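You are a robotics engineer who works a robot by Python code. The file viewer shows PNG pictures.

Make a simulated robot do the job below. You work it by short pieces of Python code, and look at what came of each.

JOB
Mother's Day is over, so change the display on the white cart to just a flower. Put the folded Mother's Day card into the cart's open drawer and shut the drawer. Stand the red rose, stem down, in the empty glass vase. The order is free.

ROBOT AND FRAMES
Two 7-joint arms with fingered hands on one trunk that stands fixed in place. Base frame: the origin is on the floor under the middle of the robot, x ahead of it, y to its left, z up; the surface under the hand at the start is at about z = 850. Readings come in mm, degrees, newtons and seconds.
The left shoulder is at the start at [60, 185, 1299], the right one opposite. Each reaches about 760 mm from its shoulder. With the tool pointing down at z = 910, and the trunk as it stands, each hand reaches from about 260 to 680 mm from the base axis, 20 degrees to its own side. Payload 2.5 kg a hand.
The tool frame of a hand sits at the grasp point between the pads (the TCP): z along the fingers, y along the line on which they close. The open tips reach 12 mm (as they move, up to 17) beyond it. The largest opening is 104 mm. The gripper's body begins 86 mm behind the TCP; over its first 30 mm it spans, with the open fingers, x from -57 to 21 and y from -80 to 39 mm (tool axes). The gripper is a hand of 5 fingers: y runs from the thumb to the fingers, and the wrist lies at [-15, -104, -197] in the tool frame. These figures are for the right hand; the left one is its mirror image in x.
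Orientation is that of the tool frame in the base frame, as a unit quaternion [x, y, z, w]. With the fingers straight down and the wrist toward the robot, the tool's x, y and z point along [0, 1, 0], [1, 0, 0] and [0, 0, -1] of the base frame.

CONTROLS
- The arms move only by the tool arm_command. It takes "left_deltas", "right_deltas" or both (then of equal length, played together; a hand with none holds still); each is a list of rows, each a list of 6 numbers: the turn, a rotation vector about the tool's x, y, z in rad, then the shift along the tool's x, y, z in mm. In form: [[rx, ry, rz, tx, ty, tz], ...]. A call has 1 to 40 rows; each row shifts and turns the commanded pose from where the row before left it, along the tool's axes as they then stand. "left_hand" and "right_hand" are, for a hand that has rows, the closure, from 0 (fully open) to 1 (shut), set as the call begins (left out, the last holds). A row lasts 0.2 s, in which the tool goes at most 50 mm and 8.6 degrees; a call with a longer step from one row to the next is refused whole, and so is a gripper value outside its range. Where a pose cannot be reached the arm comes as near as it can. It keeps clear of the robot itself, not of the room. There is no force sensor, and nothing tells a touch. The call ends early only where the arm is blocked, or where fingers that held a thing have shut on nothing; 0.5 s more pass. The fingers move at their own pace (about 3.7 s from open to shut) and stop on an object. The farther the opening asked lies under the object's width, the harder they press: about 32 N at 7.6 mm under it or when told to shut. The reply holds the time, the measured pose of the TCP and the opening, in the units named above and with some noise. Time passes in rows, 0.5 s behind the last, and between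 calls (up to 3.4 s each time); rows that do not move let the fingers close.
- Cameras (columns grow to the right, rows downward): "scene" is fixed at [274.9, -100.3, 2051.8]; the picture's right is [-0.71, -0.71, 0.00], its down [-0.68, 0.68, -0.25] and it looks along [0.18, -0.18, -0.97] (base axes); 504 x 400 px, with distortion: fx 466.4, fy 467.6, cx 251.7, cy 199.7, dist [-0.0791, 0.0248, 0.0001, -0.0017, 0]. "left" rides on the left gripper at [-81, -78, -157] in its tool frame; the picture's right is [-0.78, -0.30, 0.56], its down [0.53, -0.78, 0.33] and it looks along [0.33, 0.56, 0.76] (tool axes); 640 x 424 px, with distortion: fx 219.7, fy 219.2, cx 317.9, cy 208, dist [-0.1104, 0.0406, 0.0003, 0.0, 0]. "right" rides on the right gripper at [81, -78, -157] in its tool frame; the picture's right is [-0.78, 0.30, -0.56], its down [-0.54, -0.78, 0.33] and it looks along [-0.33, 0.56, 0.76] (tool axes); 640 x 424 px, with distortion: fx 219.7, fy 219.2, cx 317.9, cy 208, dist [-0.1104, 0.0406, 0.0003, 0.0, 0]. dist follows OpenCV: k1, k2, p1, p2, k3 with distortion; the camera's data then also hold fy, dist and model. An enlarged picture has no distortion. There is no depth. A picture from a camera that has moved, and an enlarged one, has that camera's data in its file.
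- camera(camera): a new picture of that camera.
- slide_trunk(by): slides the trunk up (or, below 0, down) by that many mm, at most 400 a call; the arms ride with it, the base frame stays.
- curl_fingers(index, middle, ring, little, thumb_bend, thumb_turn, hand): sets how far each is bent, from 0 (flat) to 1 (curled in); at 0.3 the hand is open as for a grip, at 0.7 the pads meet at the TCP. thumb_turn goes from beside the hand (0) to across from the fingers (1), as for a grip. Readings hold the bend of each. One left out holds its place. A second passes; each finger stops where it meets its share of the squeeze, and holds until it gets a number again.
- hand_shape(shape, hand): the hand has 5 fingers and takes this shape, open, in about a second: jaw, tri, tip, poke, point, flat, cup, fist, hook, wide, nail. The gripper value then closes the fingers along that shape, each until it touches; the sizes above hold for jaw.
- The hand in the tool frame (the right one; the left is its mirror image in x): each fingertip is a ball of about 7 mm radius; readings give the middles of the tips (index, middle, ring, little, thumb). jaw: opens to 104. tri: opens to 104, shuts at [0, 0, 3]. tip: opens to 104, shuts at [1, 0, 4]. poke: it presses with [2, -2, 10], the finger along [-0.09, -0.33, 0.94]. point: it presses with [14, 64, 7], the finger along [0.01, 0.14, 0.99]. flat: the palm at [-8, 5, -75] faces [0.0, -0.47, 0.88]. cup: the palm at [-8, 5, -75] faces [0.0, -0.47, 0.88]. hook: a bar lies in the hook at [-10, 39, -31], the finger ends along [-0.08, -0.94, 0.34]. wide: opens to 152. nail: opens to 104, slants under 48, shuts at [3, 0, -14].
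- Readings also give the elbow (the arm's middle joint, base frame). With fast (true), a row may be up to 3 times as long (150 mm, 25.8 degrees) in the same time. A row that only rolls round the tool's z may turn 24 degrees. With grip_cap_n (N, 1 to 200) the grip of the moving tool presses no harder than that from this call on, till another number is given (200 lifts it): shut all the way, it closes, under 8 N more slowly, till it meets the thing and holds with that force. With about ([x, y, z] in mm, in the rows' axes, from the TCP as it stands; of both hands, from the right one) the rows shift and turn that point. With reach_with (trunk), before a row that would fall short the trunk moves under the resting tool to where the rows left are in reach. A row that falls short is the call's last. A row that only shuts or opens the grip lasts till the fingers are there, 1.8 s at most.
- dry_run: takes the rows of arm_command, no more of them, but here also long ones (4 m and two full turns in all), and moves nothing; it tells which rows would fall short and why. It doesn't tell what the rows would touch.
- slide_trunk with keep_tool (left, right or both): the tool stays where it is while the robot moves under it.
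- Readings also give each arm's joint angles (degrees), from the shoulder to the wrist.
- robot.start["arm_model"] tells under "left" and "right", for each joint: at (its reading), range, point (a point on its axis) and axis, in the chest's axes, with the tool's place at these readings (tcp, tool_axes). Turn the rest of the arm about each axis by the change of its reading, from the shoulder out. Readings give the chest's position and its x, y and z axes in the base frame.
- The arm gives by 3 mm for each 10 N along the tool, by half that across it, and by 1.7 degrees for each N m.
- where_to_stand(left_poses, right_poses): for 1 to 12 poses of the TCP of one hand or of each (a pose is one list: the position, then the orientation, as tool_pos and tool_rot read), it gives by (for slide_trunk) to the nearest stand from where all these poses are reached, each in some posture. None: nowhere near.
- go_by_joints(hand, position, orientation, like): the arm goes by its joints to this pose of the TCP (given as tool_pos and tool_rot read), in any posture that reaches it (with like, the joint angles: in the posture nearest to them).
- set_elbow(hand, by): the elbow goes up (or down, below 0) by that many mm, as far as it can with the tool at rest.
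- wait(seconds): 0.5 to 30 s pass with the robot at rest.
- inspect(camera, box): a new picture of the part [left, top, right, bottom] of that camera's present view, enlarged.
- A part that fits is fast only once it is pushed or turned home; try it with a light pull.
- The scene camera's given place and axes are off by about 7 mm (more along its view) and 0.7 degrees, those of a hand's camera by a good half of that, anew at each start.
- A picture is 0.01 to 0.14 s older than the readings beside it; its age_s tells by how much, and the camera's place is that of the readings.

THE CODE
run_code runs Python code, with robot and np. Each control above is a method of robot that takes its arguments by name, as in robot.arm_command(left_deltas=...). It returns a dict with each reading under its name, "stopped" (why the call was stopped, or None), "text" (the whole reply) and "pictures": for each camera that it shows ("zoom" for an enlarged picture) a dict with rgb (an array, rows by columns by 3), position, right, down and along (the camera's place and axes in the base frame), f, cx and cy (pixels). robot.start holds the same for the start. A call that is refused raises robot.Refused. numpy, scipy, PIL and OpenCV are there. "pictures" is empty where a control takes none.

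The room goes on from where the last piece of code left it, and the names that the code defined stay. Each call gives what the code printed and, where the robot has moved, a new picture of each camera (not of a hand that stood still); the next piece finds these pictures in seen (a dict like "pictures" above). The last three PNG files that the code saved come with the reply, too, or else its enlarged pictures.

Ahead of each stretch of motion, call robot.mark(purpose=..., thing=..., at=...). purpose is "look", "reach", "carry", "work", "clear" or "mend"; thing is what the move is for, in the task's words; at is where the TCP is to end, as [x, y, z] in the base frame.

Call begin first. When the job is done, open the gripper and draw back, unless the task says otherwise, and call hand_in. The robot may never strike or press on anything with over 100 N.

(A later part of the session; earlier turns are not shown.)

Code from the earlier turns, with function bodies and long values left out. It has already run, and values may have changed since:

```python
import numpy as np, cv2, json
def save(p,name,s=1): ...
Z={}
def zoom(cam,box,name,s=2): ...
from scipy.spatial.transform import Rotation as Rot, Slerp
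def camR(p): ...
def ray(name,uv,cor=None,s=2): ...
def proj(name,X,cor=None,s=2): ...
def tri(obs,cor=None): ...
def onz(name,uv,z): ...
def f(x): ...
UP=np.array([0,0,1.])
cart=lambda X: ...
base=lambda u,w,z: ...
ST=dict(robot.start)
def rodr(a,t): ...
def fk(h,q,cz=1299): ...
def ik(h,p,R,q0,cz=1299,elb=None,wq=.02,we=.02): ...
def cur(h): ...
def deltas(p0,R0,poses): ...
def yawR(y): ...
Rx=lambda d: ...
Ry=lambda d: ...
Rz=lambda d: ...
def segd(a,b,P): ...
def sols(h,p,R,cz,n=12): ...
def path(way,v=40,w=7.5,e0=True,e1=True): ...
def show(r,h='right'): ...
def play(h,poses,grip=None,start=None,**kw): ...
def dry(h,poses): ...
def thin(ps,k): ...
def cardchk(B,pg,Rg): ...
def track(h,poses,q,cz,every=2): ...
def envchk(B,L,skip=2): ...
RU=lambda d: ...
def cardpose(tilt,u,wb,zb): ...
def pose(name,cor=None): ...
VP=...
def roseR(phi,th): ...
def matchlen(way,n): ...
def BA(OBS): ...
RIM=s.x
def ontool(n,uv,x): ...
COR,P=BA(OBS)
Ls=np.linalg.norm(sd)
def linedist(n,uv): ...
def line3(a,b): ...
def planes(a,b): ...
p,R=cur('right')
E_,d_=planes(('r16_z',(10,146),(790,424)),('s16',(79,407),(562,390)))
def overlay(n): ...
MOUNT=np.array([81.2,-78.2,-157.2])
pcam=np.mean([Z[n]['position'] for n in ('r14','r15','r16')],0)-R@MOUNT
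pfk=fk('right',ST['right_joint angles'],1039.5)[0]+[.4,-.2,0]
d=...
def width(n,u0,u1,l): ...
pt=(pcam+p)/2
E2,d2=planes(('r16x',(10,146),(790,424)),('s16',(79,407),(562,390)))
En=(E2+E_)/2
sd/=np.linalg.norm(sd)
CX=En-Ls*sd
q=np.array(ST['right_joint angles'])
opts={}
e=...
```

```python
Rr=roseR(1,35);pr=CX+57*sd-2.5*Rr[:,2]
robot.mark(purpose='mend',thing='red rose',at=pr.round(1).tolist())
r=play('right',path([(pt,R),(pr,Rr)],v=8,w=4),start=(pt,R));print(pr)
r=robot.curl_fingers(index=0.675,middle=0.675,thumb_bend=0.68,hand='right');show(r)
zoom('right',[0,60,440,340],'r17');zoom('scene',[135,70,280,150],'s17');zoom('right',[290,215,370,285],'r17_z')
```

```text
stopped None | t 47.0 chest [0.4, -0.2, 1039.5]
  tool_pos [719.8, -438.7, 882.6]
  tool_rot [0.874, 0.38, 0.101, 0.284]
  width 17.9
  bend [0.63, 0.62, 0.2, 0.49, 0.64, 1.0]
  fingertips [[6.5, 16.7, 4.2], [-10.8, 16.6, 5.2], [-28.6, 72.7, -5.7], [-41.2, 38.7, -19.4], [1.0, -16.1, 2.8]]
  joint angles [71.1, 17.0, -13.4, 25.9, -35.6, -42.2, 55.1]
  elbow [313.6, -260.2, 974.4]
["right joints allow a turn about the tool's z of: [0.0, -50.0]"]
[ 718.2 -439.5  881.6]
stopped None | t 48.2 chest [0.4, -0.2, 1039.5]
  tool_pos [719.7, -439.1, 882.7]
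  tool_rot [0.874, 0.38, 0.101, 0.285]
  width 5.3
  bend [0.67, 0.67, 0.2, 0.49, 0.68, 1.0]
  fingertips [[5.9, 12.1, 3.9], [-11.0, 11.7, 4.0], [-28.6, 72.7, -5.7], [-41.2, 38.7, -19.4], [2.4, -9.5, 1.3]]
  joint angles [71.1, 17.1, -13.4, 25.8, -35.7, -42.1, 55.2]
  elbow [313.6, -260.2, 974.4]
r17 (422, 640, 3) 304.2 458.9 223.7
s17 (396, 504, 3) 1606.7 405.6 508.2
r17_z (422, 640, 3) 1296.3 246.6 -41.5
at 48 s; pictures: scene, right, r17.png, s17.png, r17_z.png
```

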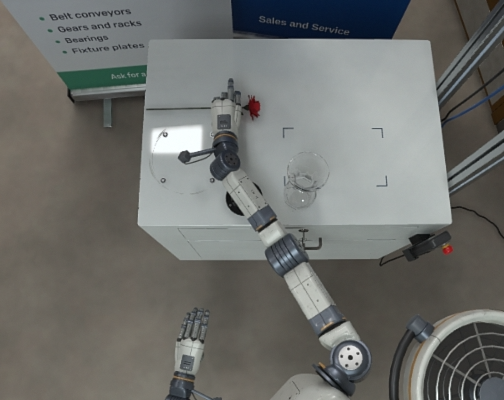

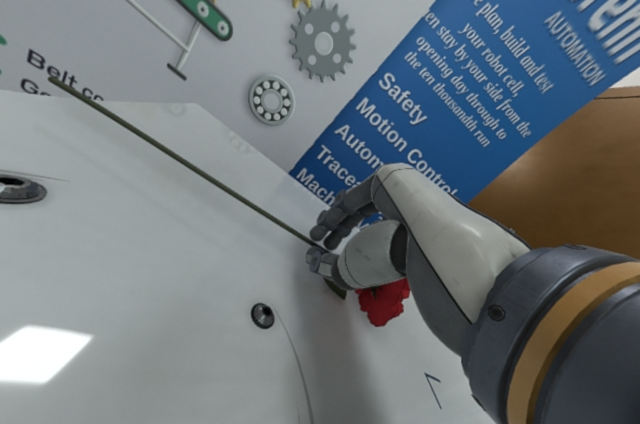

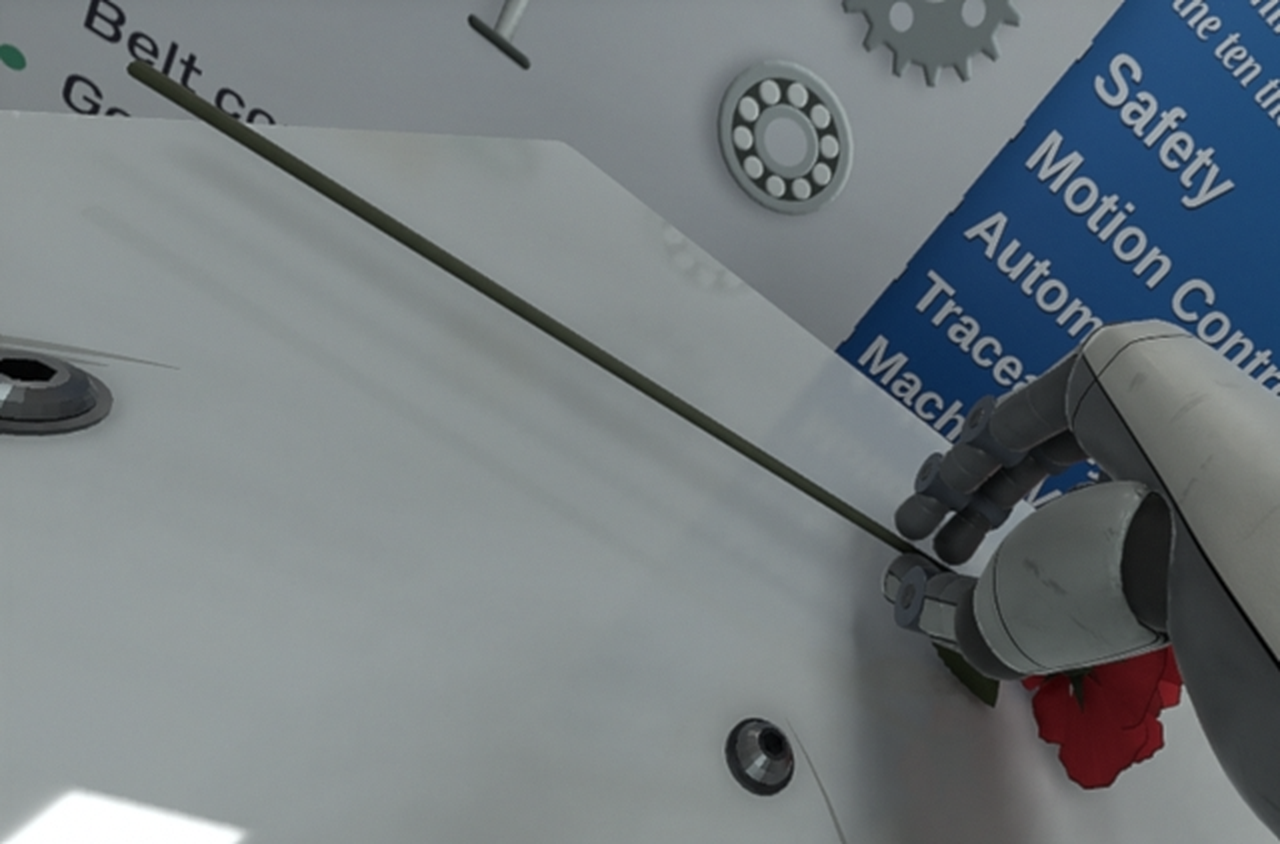

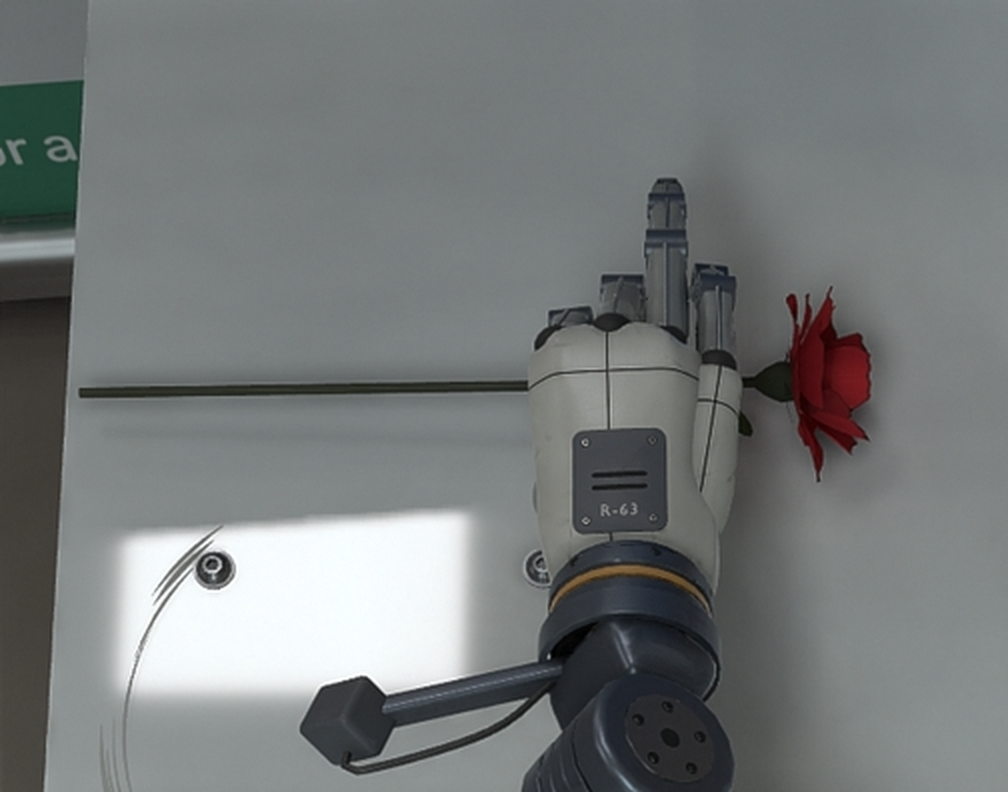

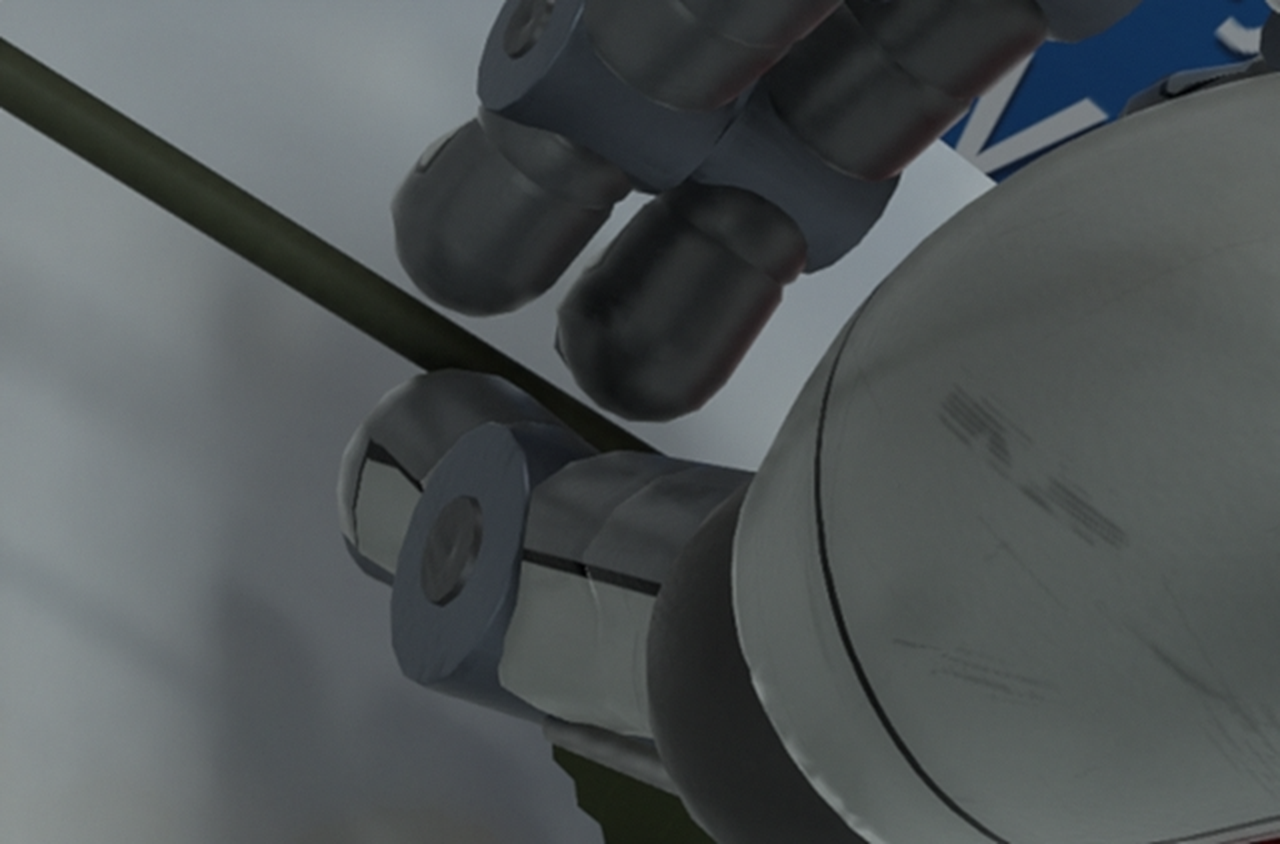

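```python
def stem(rn,a,b,sn,c,d_):
    global p,R
    p,R=cur('right');pc=Z[rn]['position']-R@MOUNT;pt=(pc+p)/2;print('tcp',p,pc)
    Z[rn+'x']=dict(Z[rn]);Z[rn+'x']['position']=pt+R@MOUNT
    E2,d2=planes((rn+'x',a,b),(sn,c,d_));e=(E2-pt)@R;d=d2@R
    print('end',E2,'calyx',E2-Ls*d2,'at x=0',e-d*e[0]/d[0],'dir',d.round(3).tolist())
    for t in np.array(ST['right_fingertips'])[[0,1,4]]: v=t-e;print('  ',np.linalg.norm(v-(v@d)*d).round(1),-(v-(v@d)*d))
    return pt,E2,d2
pt,E2,d2=stem('r17_z',(5,75),(420,333),'s17',(80,393),(526,385))
a,dv=width('r17_z',60,340,((0,72),(420,333)));o=pose('r17_zx')[0];dist=np.linalg.norm(np.cross(E2-o,d2))/np.linalg.norm(np.cross(dv,d2));print(dist,a*dist)
print([proj('r17_zx',pt+R@ST['right_fingertips'][i])-uv for i,uv in ((0,(477,230)),(1,(644,338)),(4,(447,480)))])
print(tri({'r17':(131,66),'s17':(80,393)}),proj('r17',P['scrB'])-(772,741),proj('r17',P['scrA'])-(24,369))
```

```text
tcp [ 719.7 -439.1  882.7] [ 718.3 -438.9  883.1]
plane angle 36.9
end [ 872.2 -292.4  869.9] calyx [ 679.6 -482.4  882.4] at x=0 [0.  0.8 4.4] dir [1.0, 0.02, 0.022]
   11.2 [  0.2 -11.2   0.7]
   11.1 [  0.2 -11.1   0.2]
   10.8 [-0.3 10.4  3.2]
188.38700394949583 4.115849207787696
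[array([  1.5, -20.2]), array([  0.3, -16.8]), array([-0.1, -0.8])]
(array([ 872.1, -292.2,  870.2]), array([0.2, 0.2])) [-1.1  0.3] [4.5 1.4]
at 48 s; pictures: none, as the robot has not moved
```

```python
robot.mark(purpose='reach',thing='red rose',at=(pt+2*R[:,2]).round(1).tolist())
r=robot.arm_command(right_deltas=[[0,0,0,0,0,2.0]]);show(r)
r=robot.curl_fingers(index=0.705,middle=0.705,thumb_bend=0.70,hand='right');show(r)
zoom('right',[0,40,440,340],'r18');zoom('scene',[135,70,280,150],'s18');zoom('right',[290,215,370,285],'r18_z')
```

```text
stopped None | t 48.8 chest [0.4, -0.2, 1039.5]
  tool_pos [719.5, -440.8, 881.2]
  tool_rot [0.874, 0.38, 0.101, 0.285]
  width 5.1
  bend [0.67, 0.67, 0.2, 0.49, 0.68, 1.0]
  fingertips [[5.9, 12.1, 3.9], [-11.0, 11.7, 4.0], [-28.6, 72.7, -5.7], [-41.2, 38.7, -19.4], [2.4, -9.5, 1.3]]
  joint angles [72.1, 17.0, -13.7, 23.7, -36.3, -41.1, 56.2]
  elbow [313.5, -260.7, 980.0]
["right joints allow a turn about the tool's z of: [0.0, -50.0]"]
stopped None | t 49.9 chest [0.4, -0.2, 1039.5]
  tool_pos [719.5, -440.7, 881.3]
  tool_rot [0.874, 0.38, 0.101, 0.284]
  width 1.4
  bend [0.66, 0.69, 0.2, 0.49, 0.71, 1.0]
  fingertips [[6.0, 9.8, 4.7], [-10.5, 8.3, 5.0], [-28.6, 72.7, -5.7], [-41.2, 38.7, -19.4], [0.7, -5.9, 2.0]]
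  joint angles [72.1, 17.0, -13.7, 23.8, -36.3, -41.1, 56.2]
  elbow [313.5, -260.7, 980.0]
r18 (422, 640, 3) 288.1 450.9 237.8
s18 (396, 504, 3) 1606.7 405.6 508.2
r18_z (422, 640, 3) 1296.3 246.6 -41.5
at 50 s; pictures: scene, right, r18.png, s18.png, r18_z.png
```

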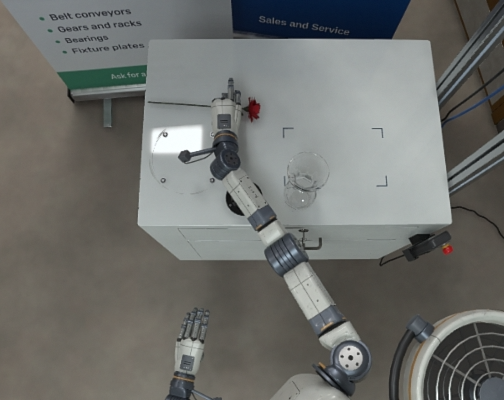

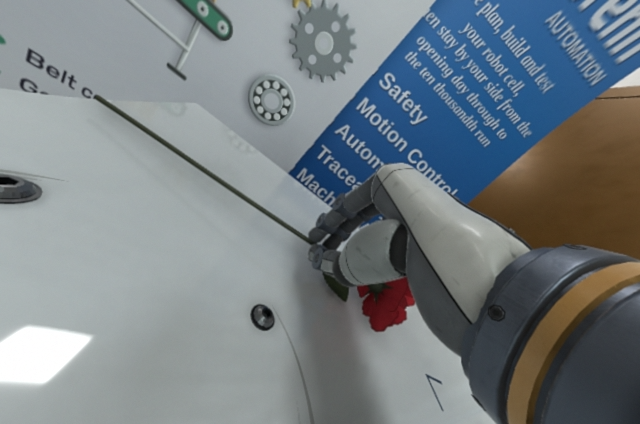

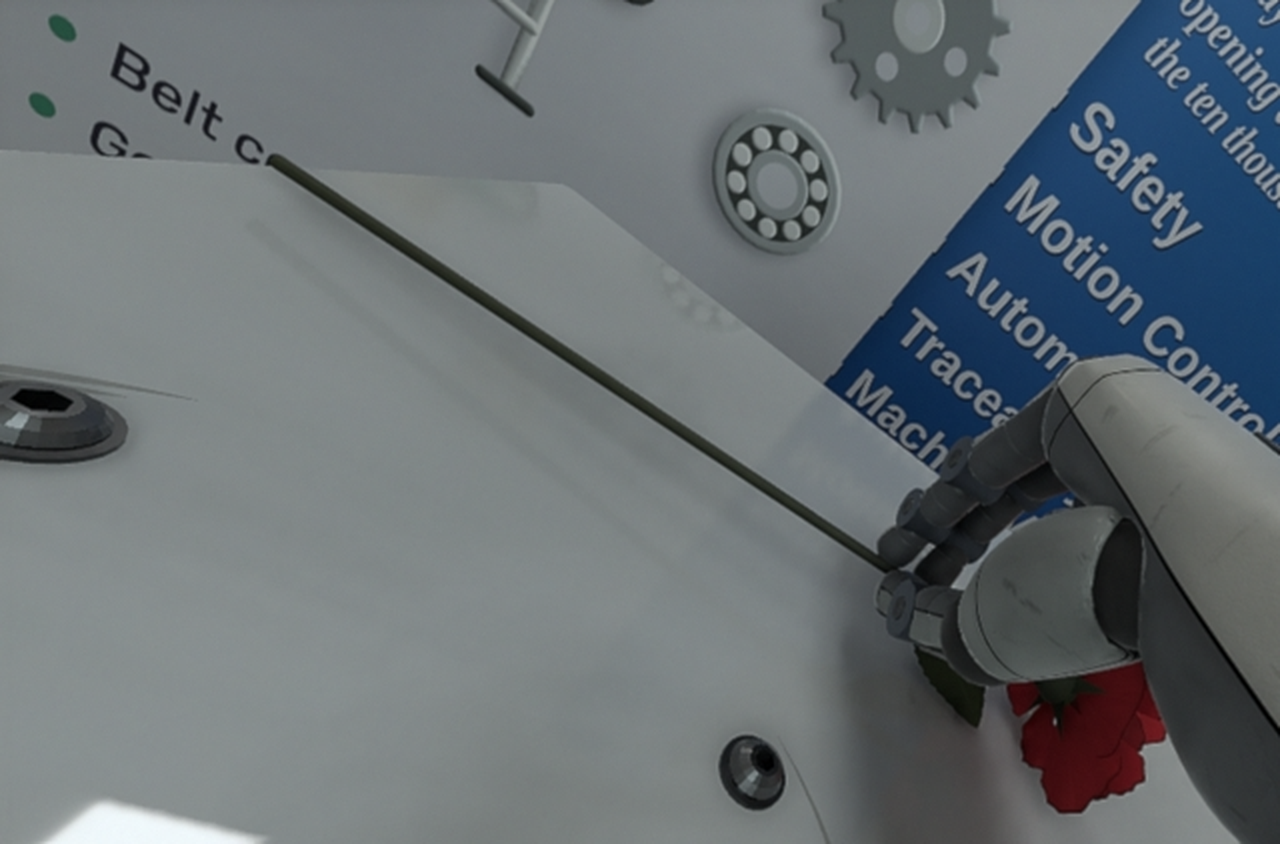

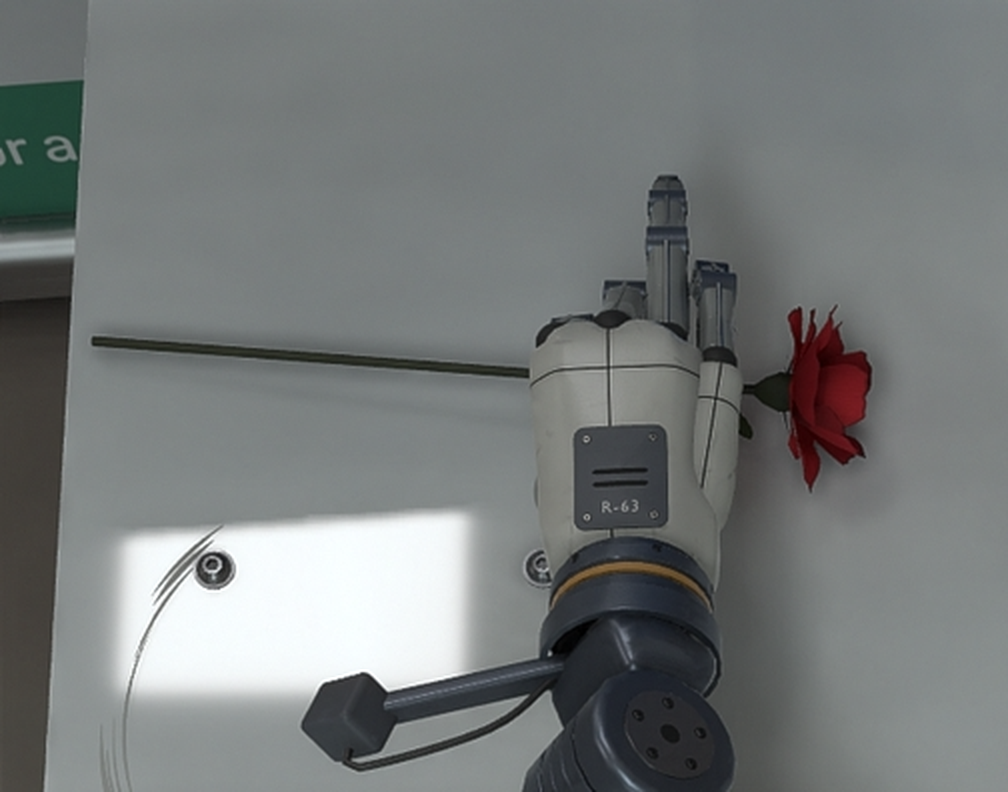

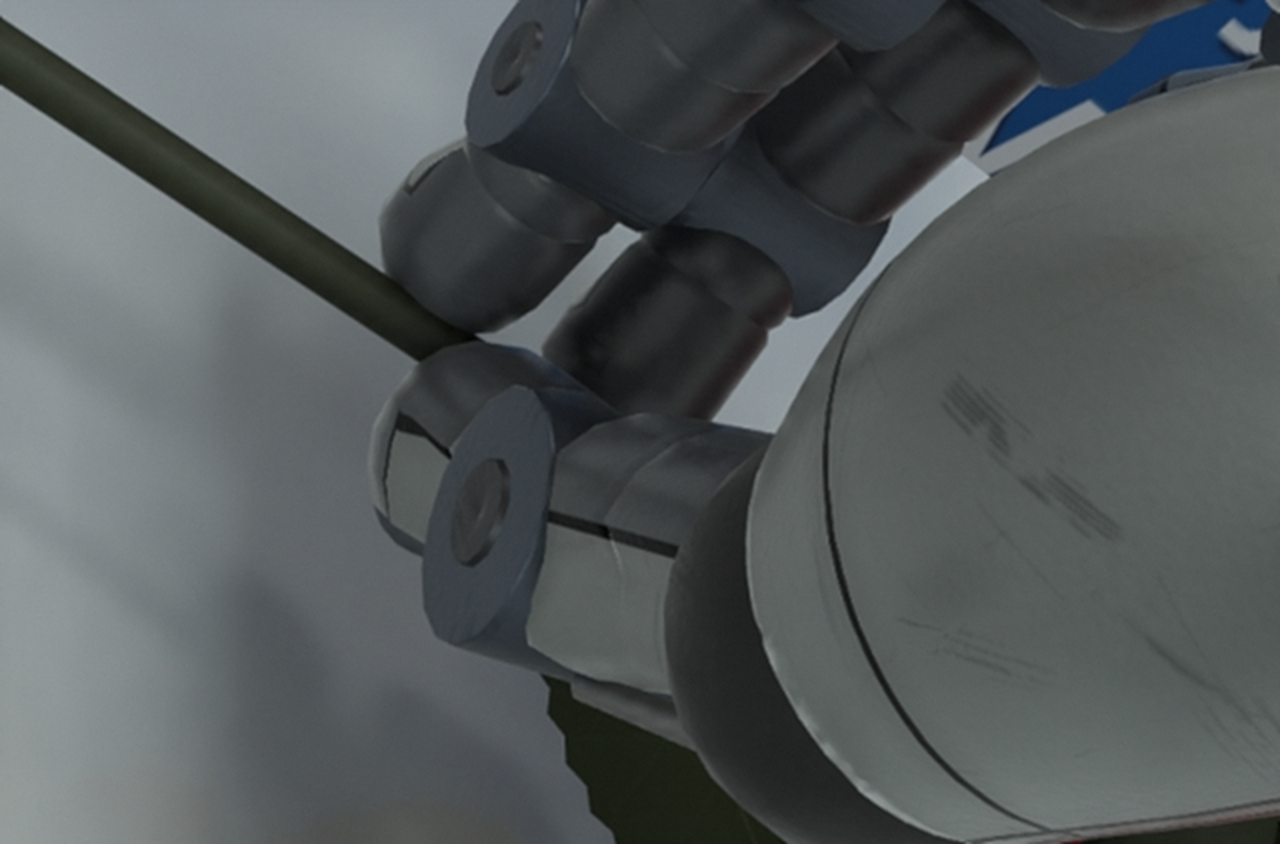

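```python
pt,E2,d2=stem('r18_z',(5,55),(400,312),'s18',(92,341),(527,373))
robot.mark(purpose='carry',thing='red rose',at=[round(RIM[0],1),round(RIM[1],1),1110])
r=robot.slide_trunk(by=45);show(r)
zoom('right',[0,40,440,340],'r19');zoom('scene',[130,60,280,150],'s19');zoom('right',[290,215,370,285],'r19_z')
```

```text
tcp [ 719.5 -440.7  881.3] [ 719.9 -441.2  881.3]
plane angle 38.1
end [ 890.6 -312.8  860.4] calyx [ 677.5 -478.2  884.1] at x=0 [0.  1.6 3.8] dir [0.988, 0.092, 0.124]
   7.6 [ 0.7 -7.6 -0. ]
   8.0 [ 1.  -7.6 -2.3]
   7.8 [-0.9  7.5  1.8]
stopped None | t 51.1 chest [-0.4, -0.0, 1085.5]
  tool_pos [719.2, -440.7, 924.6]
  tool_rot [0.874, 0.38, 0.101, 0.284]
  width 0.1
  bend [0.7, 0.7, 0.2, 0.49, 0.72, 1.0]
  fingertips [[4.8, 6.8, 4.1], [-10.8, 7.7, 3.9], [-28.6, 72.7, -5.7], [-41.2, 38.7, -19.4], [-1.3, -5.4, 1.7]]
  joint angles [72.0, 16.9, -13.7, 23.5, -36.5, -40.9, 56.5]
  elbow [312.2, -257.7, 1024.2]
r19 (422, 640, 3) 288.1 450.9 237.8
s19 (396, 504, 3) 1550.7 408.8 514.4
r19_z (422, 640, 3) 1296.3 246.6 -41.5
at 51 s; pictures: scene, right, left, r19.png, s19.png, r19_z.png
```

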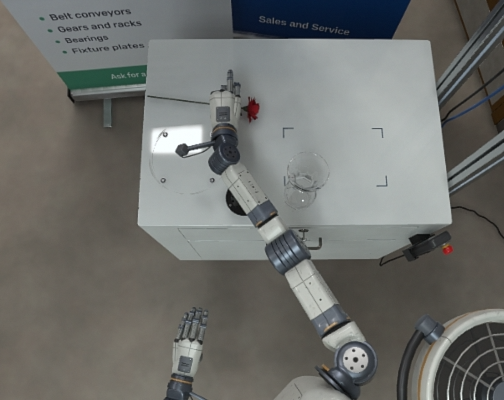

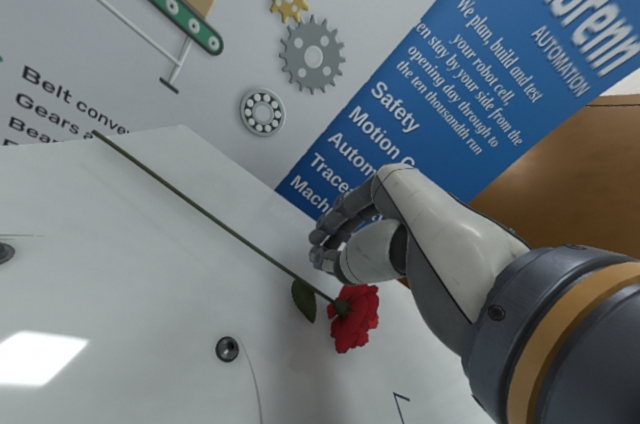

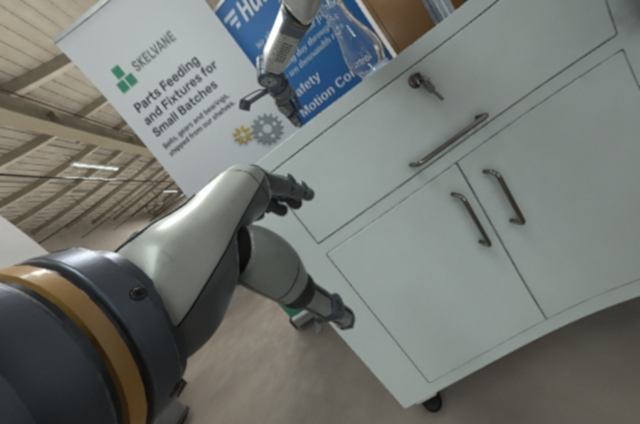

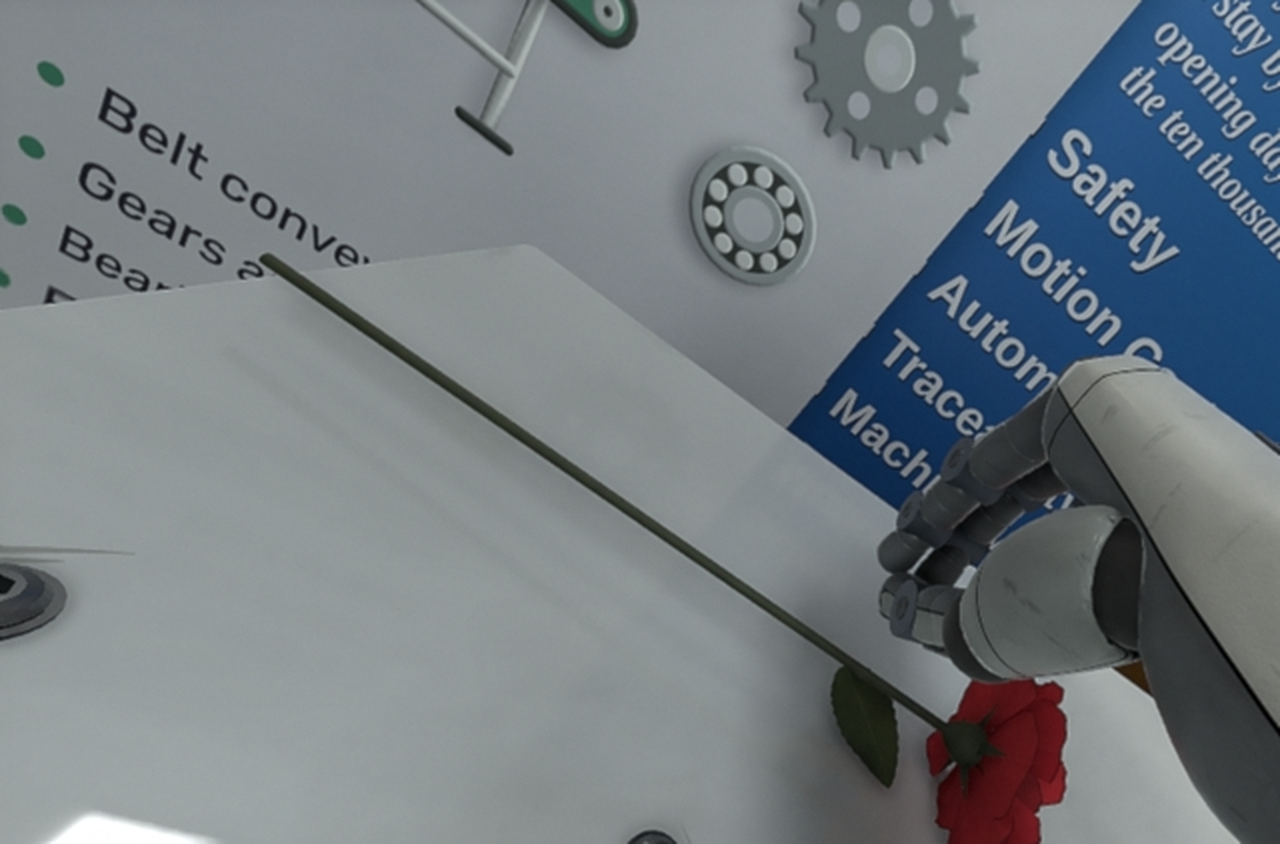

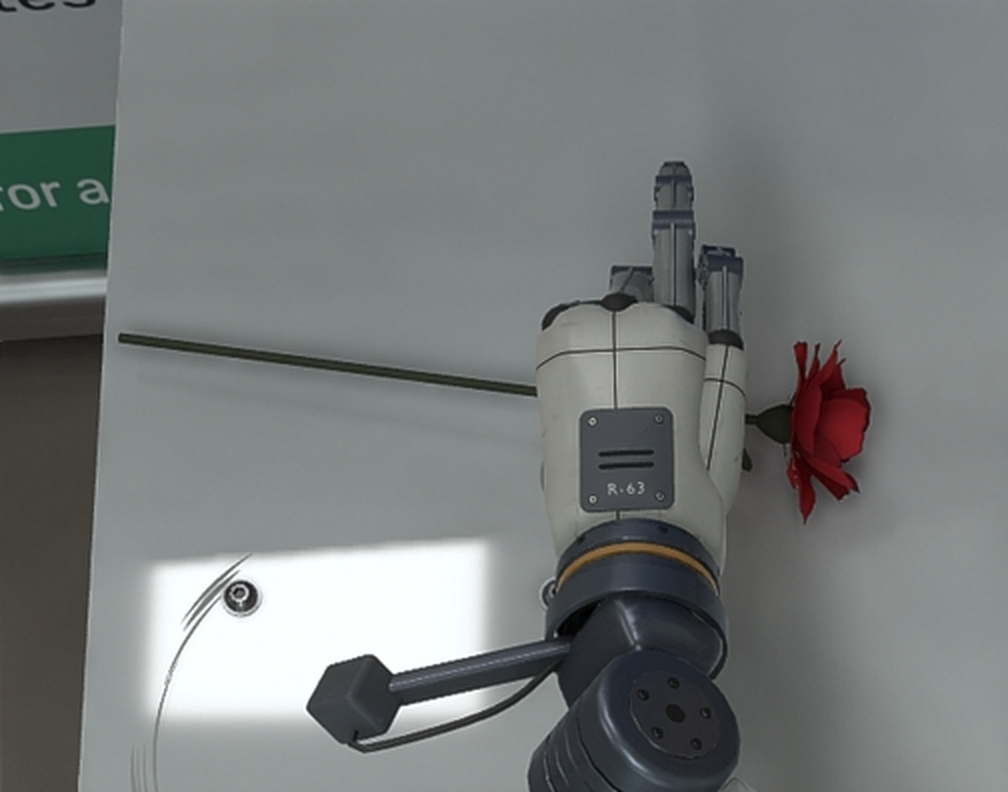

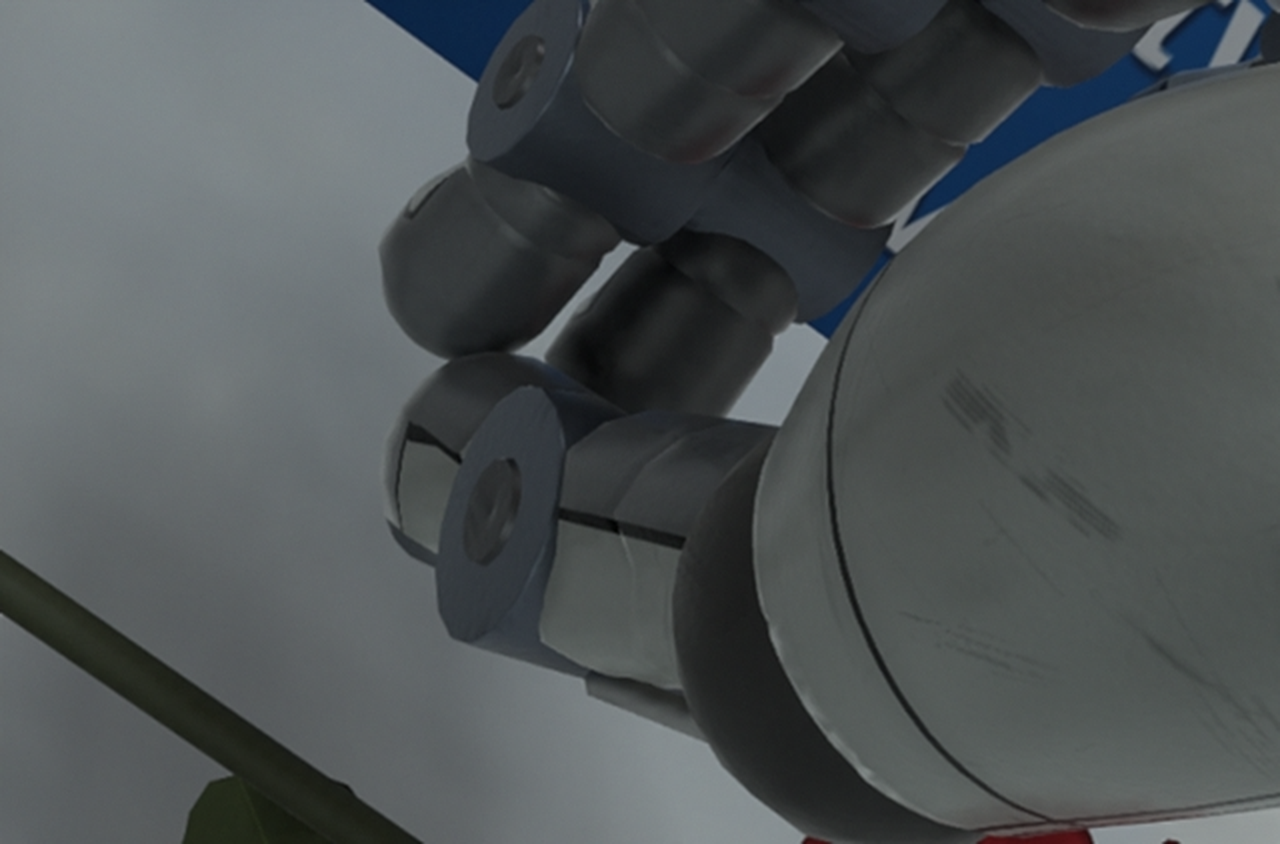

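```python
pt,E2,d2=stem('r19',(264,259),(940,724),'s19',(119,338),(534,391))
En,sd=E2,d2;CX=En-Ls*sd
print('calyx',tri({'r19':(951,732),'s19':(757,420)}),'leaf tip',tri({'r19':(890,787),'s19':(750,470)}))
robot.mark(purpose='mend',thing='red rose',at=(CX+60*sd+[-8,10,-44]).round(1).tolist())
r=robot.hand_shape(shape='hook',hand='right');show(r)
zoom('right',[60,60,460,370],'r20');zoom('scene',[130,60,280,150],'s20')
```

```text
tcp [ 719.2 -440.7  924.6] [ 719.5 -441.   925.3]
plane angle 29.6
end [ 900.6 -321.8  869.1] calyx [ 680.5 -479.   882.4] at x=0 [  0.  -19.2  41.8] dir [0.982, 0.147, 0.116]
   45.8 [ -0.7 -25.4  38.2]
   46.4 [ -0.1 -28.5  36.6]
   42.2 [ -2.5 -14.4  39.6]
calyx (array([ 677.8, -477.5,  885.8]), array([1.1, 1.1])) leaf tip (array([ 675.6, -469.5,  855.2]), array([0.2, 0.2]))
stopped None | t 52.7 chest [-0.4, -0.0, 1085.5]
  tool_pos [719.2, -440.8, 925.1]
  tool_rot [0.874, 0.38, 0.102, 0.284]
  width 39.9
  bend [0.55, 0.5, 0.53, 0.63, 0.75, 0.13]
  fingertips [[8.1, 36.8, -13.8], [-10.6, 39.3, -8.6], [-29.1, 34.5, -13.0], [-47.1, 24.2, -29.5], [48.9, 49.6, -42.2]]
  joint angles [72.0, 16.9, -13.7, 23.5, -36.5, -41.0, 56.5]
  elbow [312.2, -257.7, 1024.2]
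r20 (422, 640, 3) 277.4 398.8 201.4
s20 (396, 504, 3) 1550.7 408.8 514.4
at 53 s; pictures: scene, right, r20.png, s20.png
```

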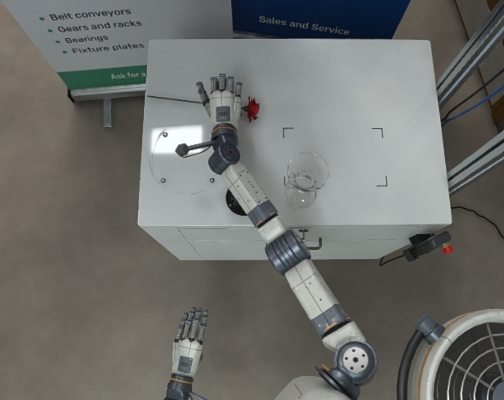

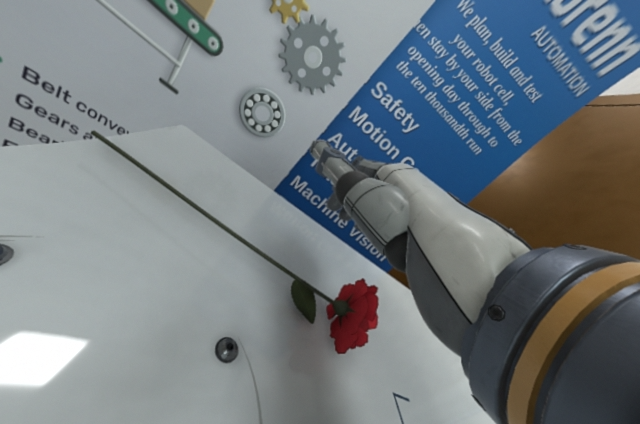

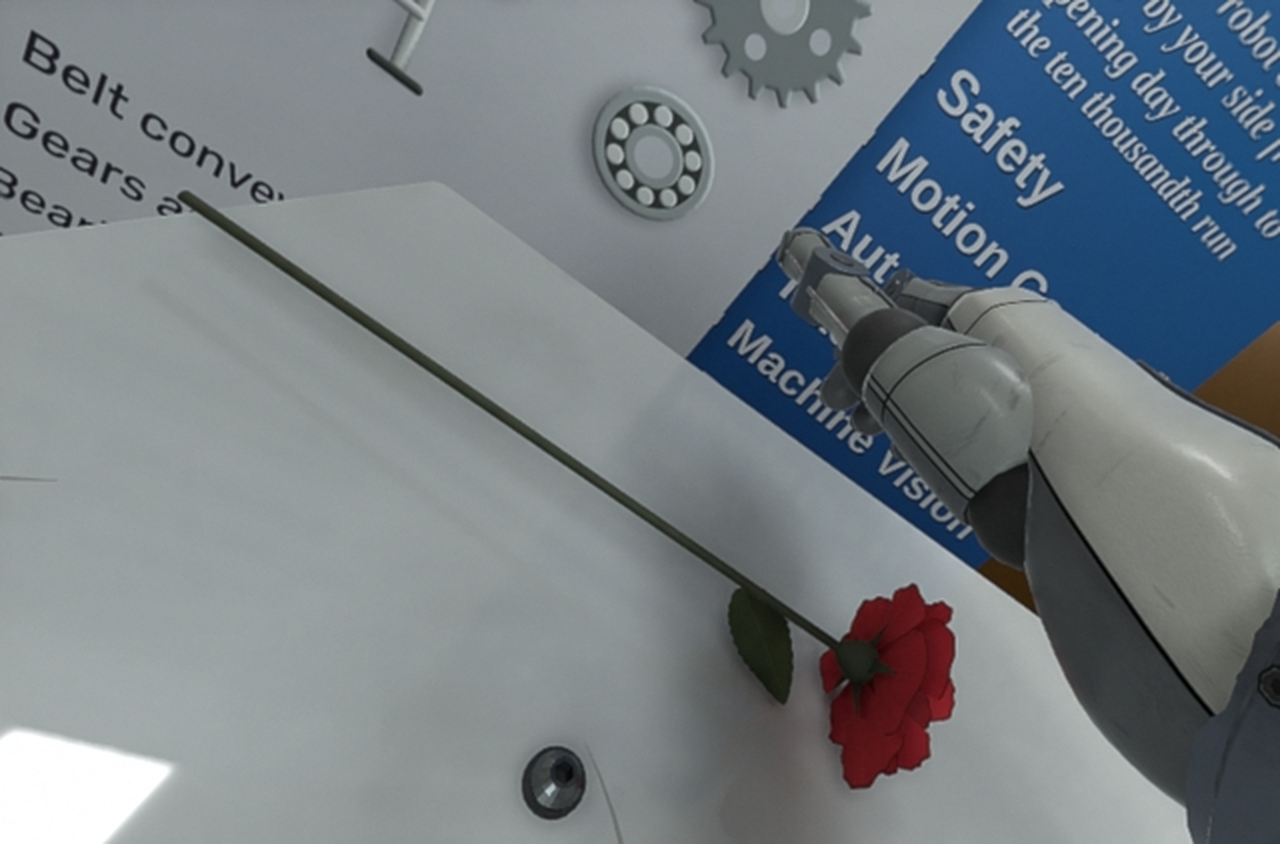

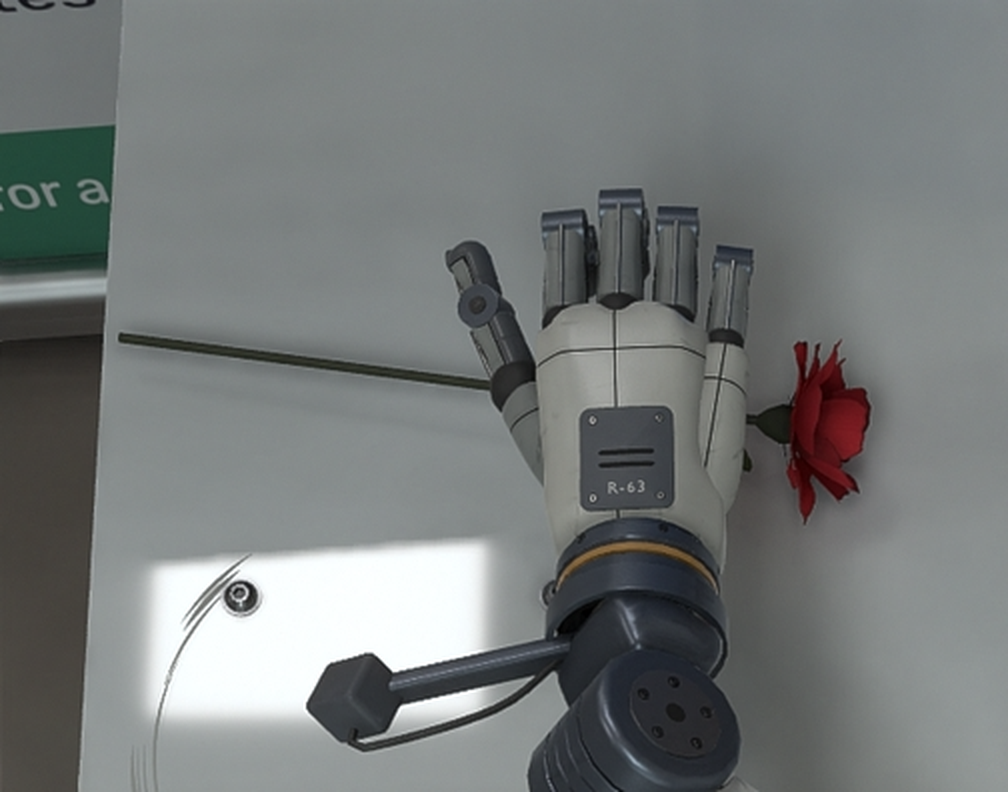

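```python
p,R=cur('right');q=np.array(ST['right_joint angles'])
CX=np.array([679.3,-478.6,883.5]);sd=(En-CX)/np.linalg.norm(En-CX);far=np.cross(sd,UP);far/=np.linalg.norm(far)
T=np.array(ST['right_fingertips'])
def hookpose(phi,th,yw,gl=56,mid_far=14,zmin=863):
    R_=roseR(0,th)@Rz(-yw)@Ry(phi);X=T@R_.T
    p_=np.linalg.solve(np.array([sd,far,UP]),[CX@sd+gl-X[3]@sd,CX@far+mid_far-X[1]@far,zmin-X[:4,2].min()])
    return p_,R_
upp=np.cross(far,sd)
for a in ((7,35,8),(11,35,5),(11,35,8),(12,40,6),(13,30,8)):
    p_,R_=hookpose(*a);X=p_+T@R_.T-CX
    print(a,p_,np.degrees(Rot.from_matrix(R.T@R_).as_rotvec()),'along',X@sd,'far',X@far,'up',X@upp,'calyx in tool',(CX-p_)@R_)
    for cz in (1085,1030,1010):
        qq,e,pts=ik('right',p_,R_,q,cz);q2,e2,_=ik('right',p_+15*far,R_,q,cz);print('    ',cz,qq,round(e,1),q2[3].round(),round(e2,1),'elb',pts[3],'wrist',pts[5],'vase',segd(pts[3],pts[5],VP).round())
```

```text
(7, 35, 8) [ 752.2 -408.5  833.5] [1.  0.  0.6] along [113.9  96.5  77.1  56.  152.4] far [ 5.7 14.  11.  -3.2 -7.2] up [-12.2 -15.4 -14.9  -7.5  19.3] calyx in tool [-102.6   23.3  -40.7]
     1085 [ 70.3  12.9 -29.    8.6 -43.2 -31.2  83.9] 33.9 9.0 43.5 elb [ 315.8 -235.8 1012.3] wrist [ 562.2 -284.7  942.2] vase 121.0
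     1030 [ 75.9  12.5 -25.7   8.6 -39.6 -34.2  74.3] 23.1 9.0 32.5 elb [ 321.8 -235.   982.8] wrist [ 574.1 -283.   937.3] vase 120.0
     1010 [ 78.1  12.6 -28.    8.6 -35.3 -35.5  71.3] 20.3 9.0 29.7 elb [ 323.5 -234.7  972.4] wrist [ 577.3 -282.5  936.2] vase 120.0
(11, 35, 5) [ 754.6 -406.6  834.4] [0.5 4.  3.6] along [114.1  97.   77.6  56.  149.7] far [ 5.7 14.  11.  -3.3 -6.7] up [-10.5 -15.3 -16.4 -10.8  24.3] calyx in tool [-101.3   28.1  -47.1]
     1085 [ 70.   12.9 -25.4   8.6 -47.1 -29.7  88.9] 32.0 9.0 41.8 elb [ 315.2 -237.1 1011.3] wrist [ 561.1 -287.2  940.3] vase 118.0
     1030 [ 75.5  12.5 -21.3   8.7 -43.7 -32.6  78.7] 20.9 9.0 30.5 elb [ 321.4 -236.4  981.8] wrist [ 573.2 -285.8  935.4] vase 118.0
     1010 [ 77.6  12.4 -21.2   8.7 -41.4 -33.8  75.4] 18.1 9.0 27.6 elb [ 323.  -236.2  971.5] wrist [ 576.5 -285.4  934.4] vase 118.0
(11, 35, 8) [ 753.1 -407.2  834.2] [1.  4.  0.6] along [114.4  97.5  78.   56.  150.5] far [ 5.  14.  11.8 -1.5 -9. ] up [-11.1 -15.4 -15.9  -9.7  22.7] calyx in tool [-101.1   23.1  -47.2]
     1085 [ 70.1  13.6 -27.1   8.6 -43.9 -28.1  85.2] 29.4 9.0 39.3 elb [ 314.9 -239.5 1011.9] wrist [ 560.5 -291.8  941.4] vase 115.0
     1030 [ 75.6  12.9 -19.9   8.7 -42.5 -30.9  74. ] 18.3 9.0 28.1 elb [ 321.1 -238.9  982.7] wrist [ 572.6 -290.7  937.1] vase 114.0
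     1010 [ 77.8  13.  -21.9   8.7 -38.2 -32.3  70.7] 15.5 9.0 25.2 elb [ 322.7 -238.7  972.5] wrist [ 575.7 -290.3  936.4] vase 114.0
(12, 40, 6) [ 755.7 -408.6  832.3] [-4.2  4.4  1.8] along [114.3  97.4  78.   56.  149.4] far [  4.9  14.   11.6  -2.6 -11.3] up [-10.8 -14.9 -16.4 -12.1  22.8] calyx in tool [-101.    28.   -48.7]
     1085 [ 68.4  13.3 -29.8   8.7 -54.  -28.5  98.3] 31.1 9.0 41.0 elb [ 312.8 -237.5 1003.6] wrist [ 556.4 -288.   925.2] vase 114.0
     1030 [ 74.   13.1 -30.    8.7 -45.8 -30.7  87.7] 18.2 9.0 28.1 elb [ 319.7 -236.7  973.5] wrist [ 569.8 -286.3  919.1] vase 115.0
     1010 [ 75.9  12.8 -25.    8.7 -47.4 -31.4  83.4] 14.8 9.0 24.6 elb [ 321.6 -236.4  963. ] wrist [ 573.7 -285.8  917.9] vase 116.0
(13, 30, 8) [ 752.3 -404.6  837.2] [5.9 6.7 1.5] along [114.5  98.   78.5  56.  149.3] far [ 5.2 14.  12.1 -0.2 -6.3] up [ -9.7 -15.3 -16.3  -9.5  26.2] calyx in tool [-100.    21.2  -50. ]
     1085 [ 71.5  13.7 -17.7   8.6 -39.7 -27.2  74.6] 27.8 9.0 37.9 elb [ 316.1 -243.3 1019.4] wrist [ 562.8 -299.4  956.2] vase 115.0
     1030 [ 77.3  13.6 -16.6   8.6 -33.6 -31.3  64.9] 18.2 9.0 28.1 elb [ 321.5 -243.1  990.9] wrist [ 573.4 -299.   953.2] vase 112.0
     1010 [ 79.5  13.6 -15.7   8.7 -32.3 -32.8  61.7] 16.0 9.0 25.8 elb [ 322.8 -243.1  980.8] wrist [ 576.  -298.9  952.7] vase 111.0
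at 53 s; pictures: none, as the robot has not moved
```

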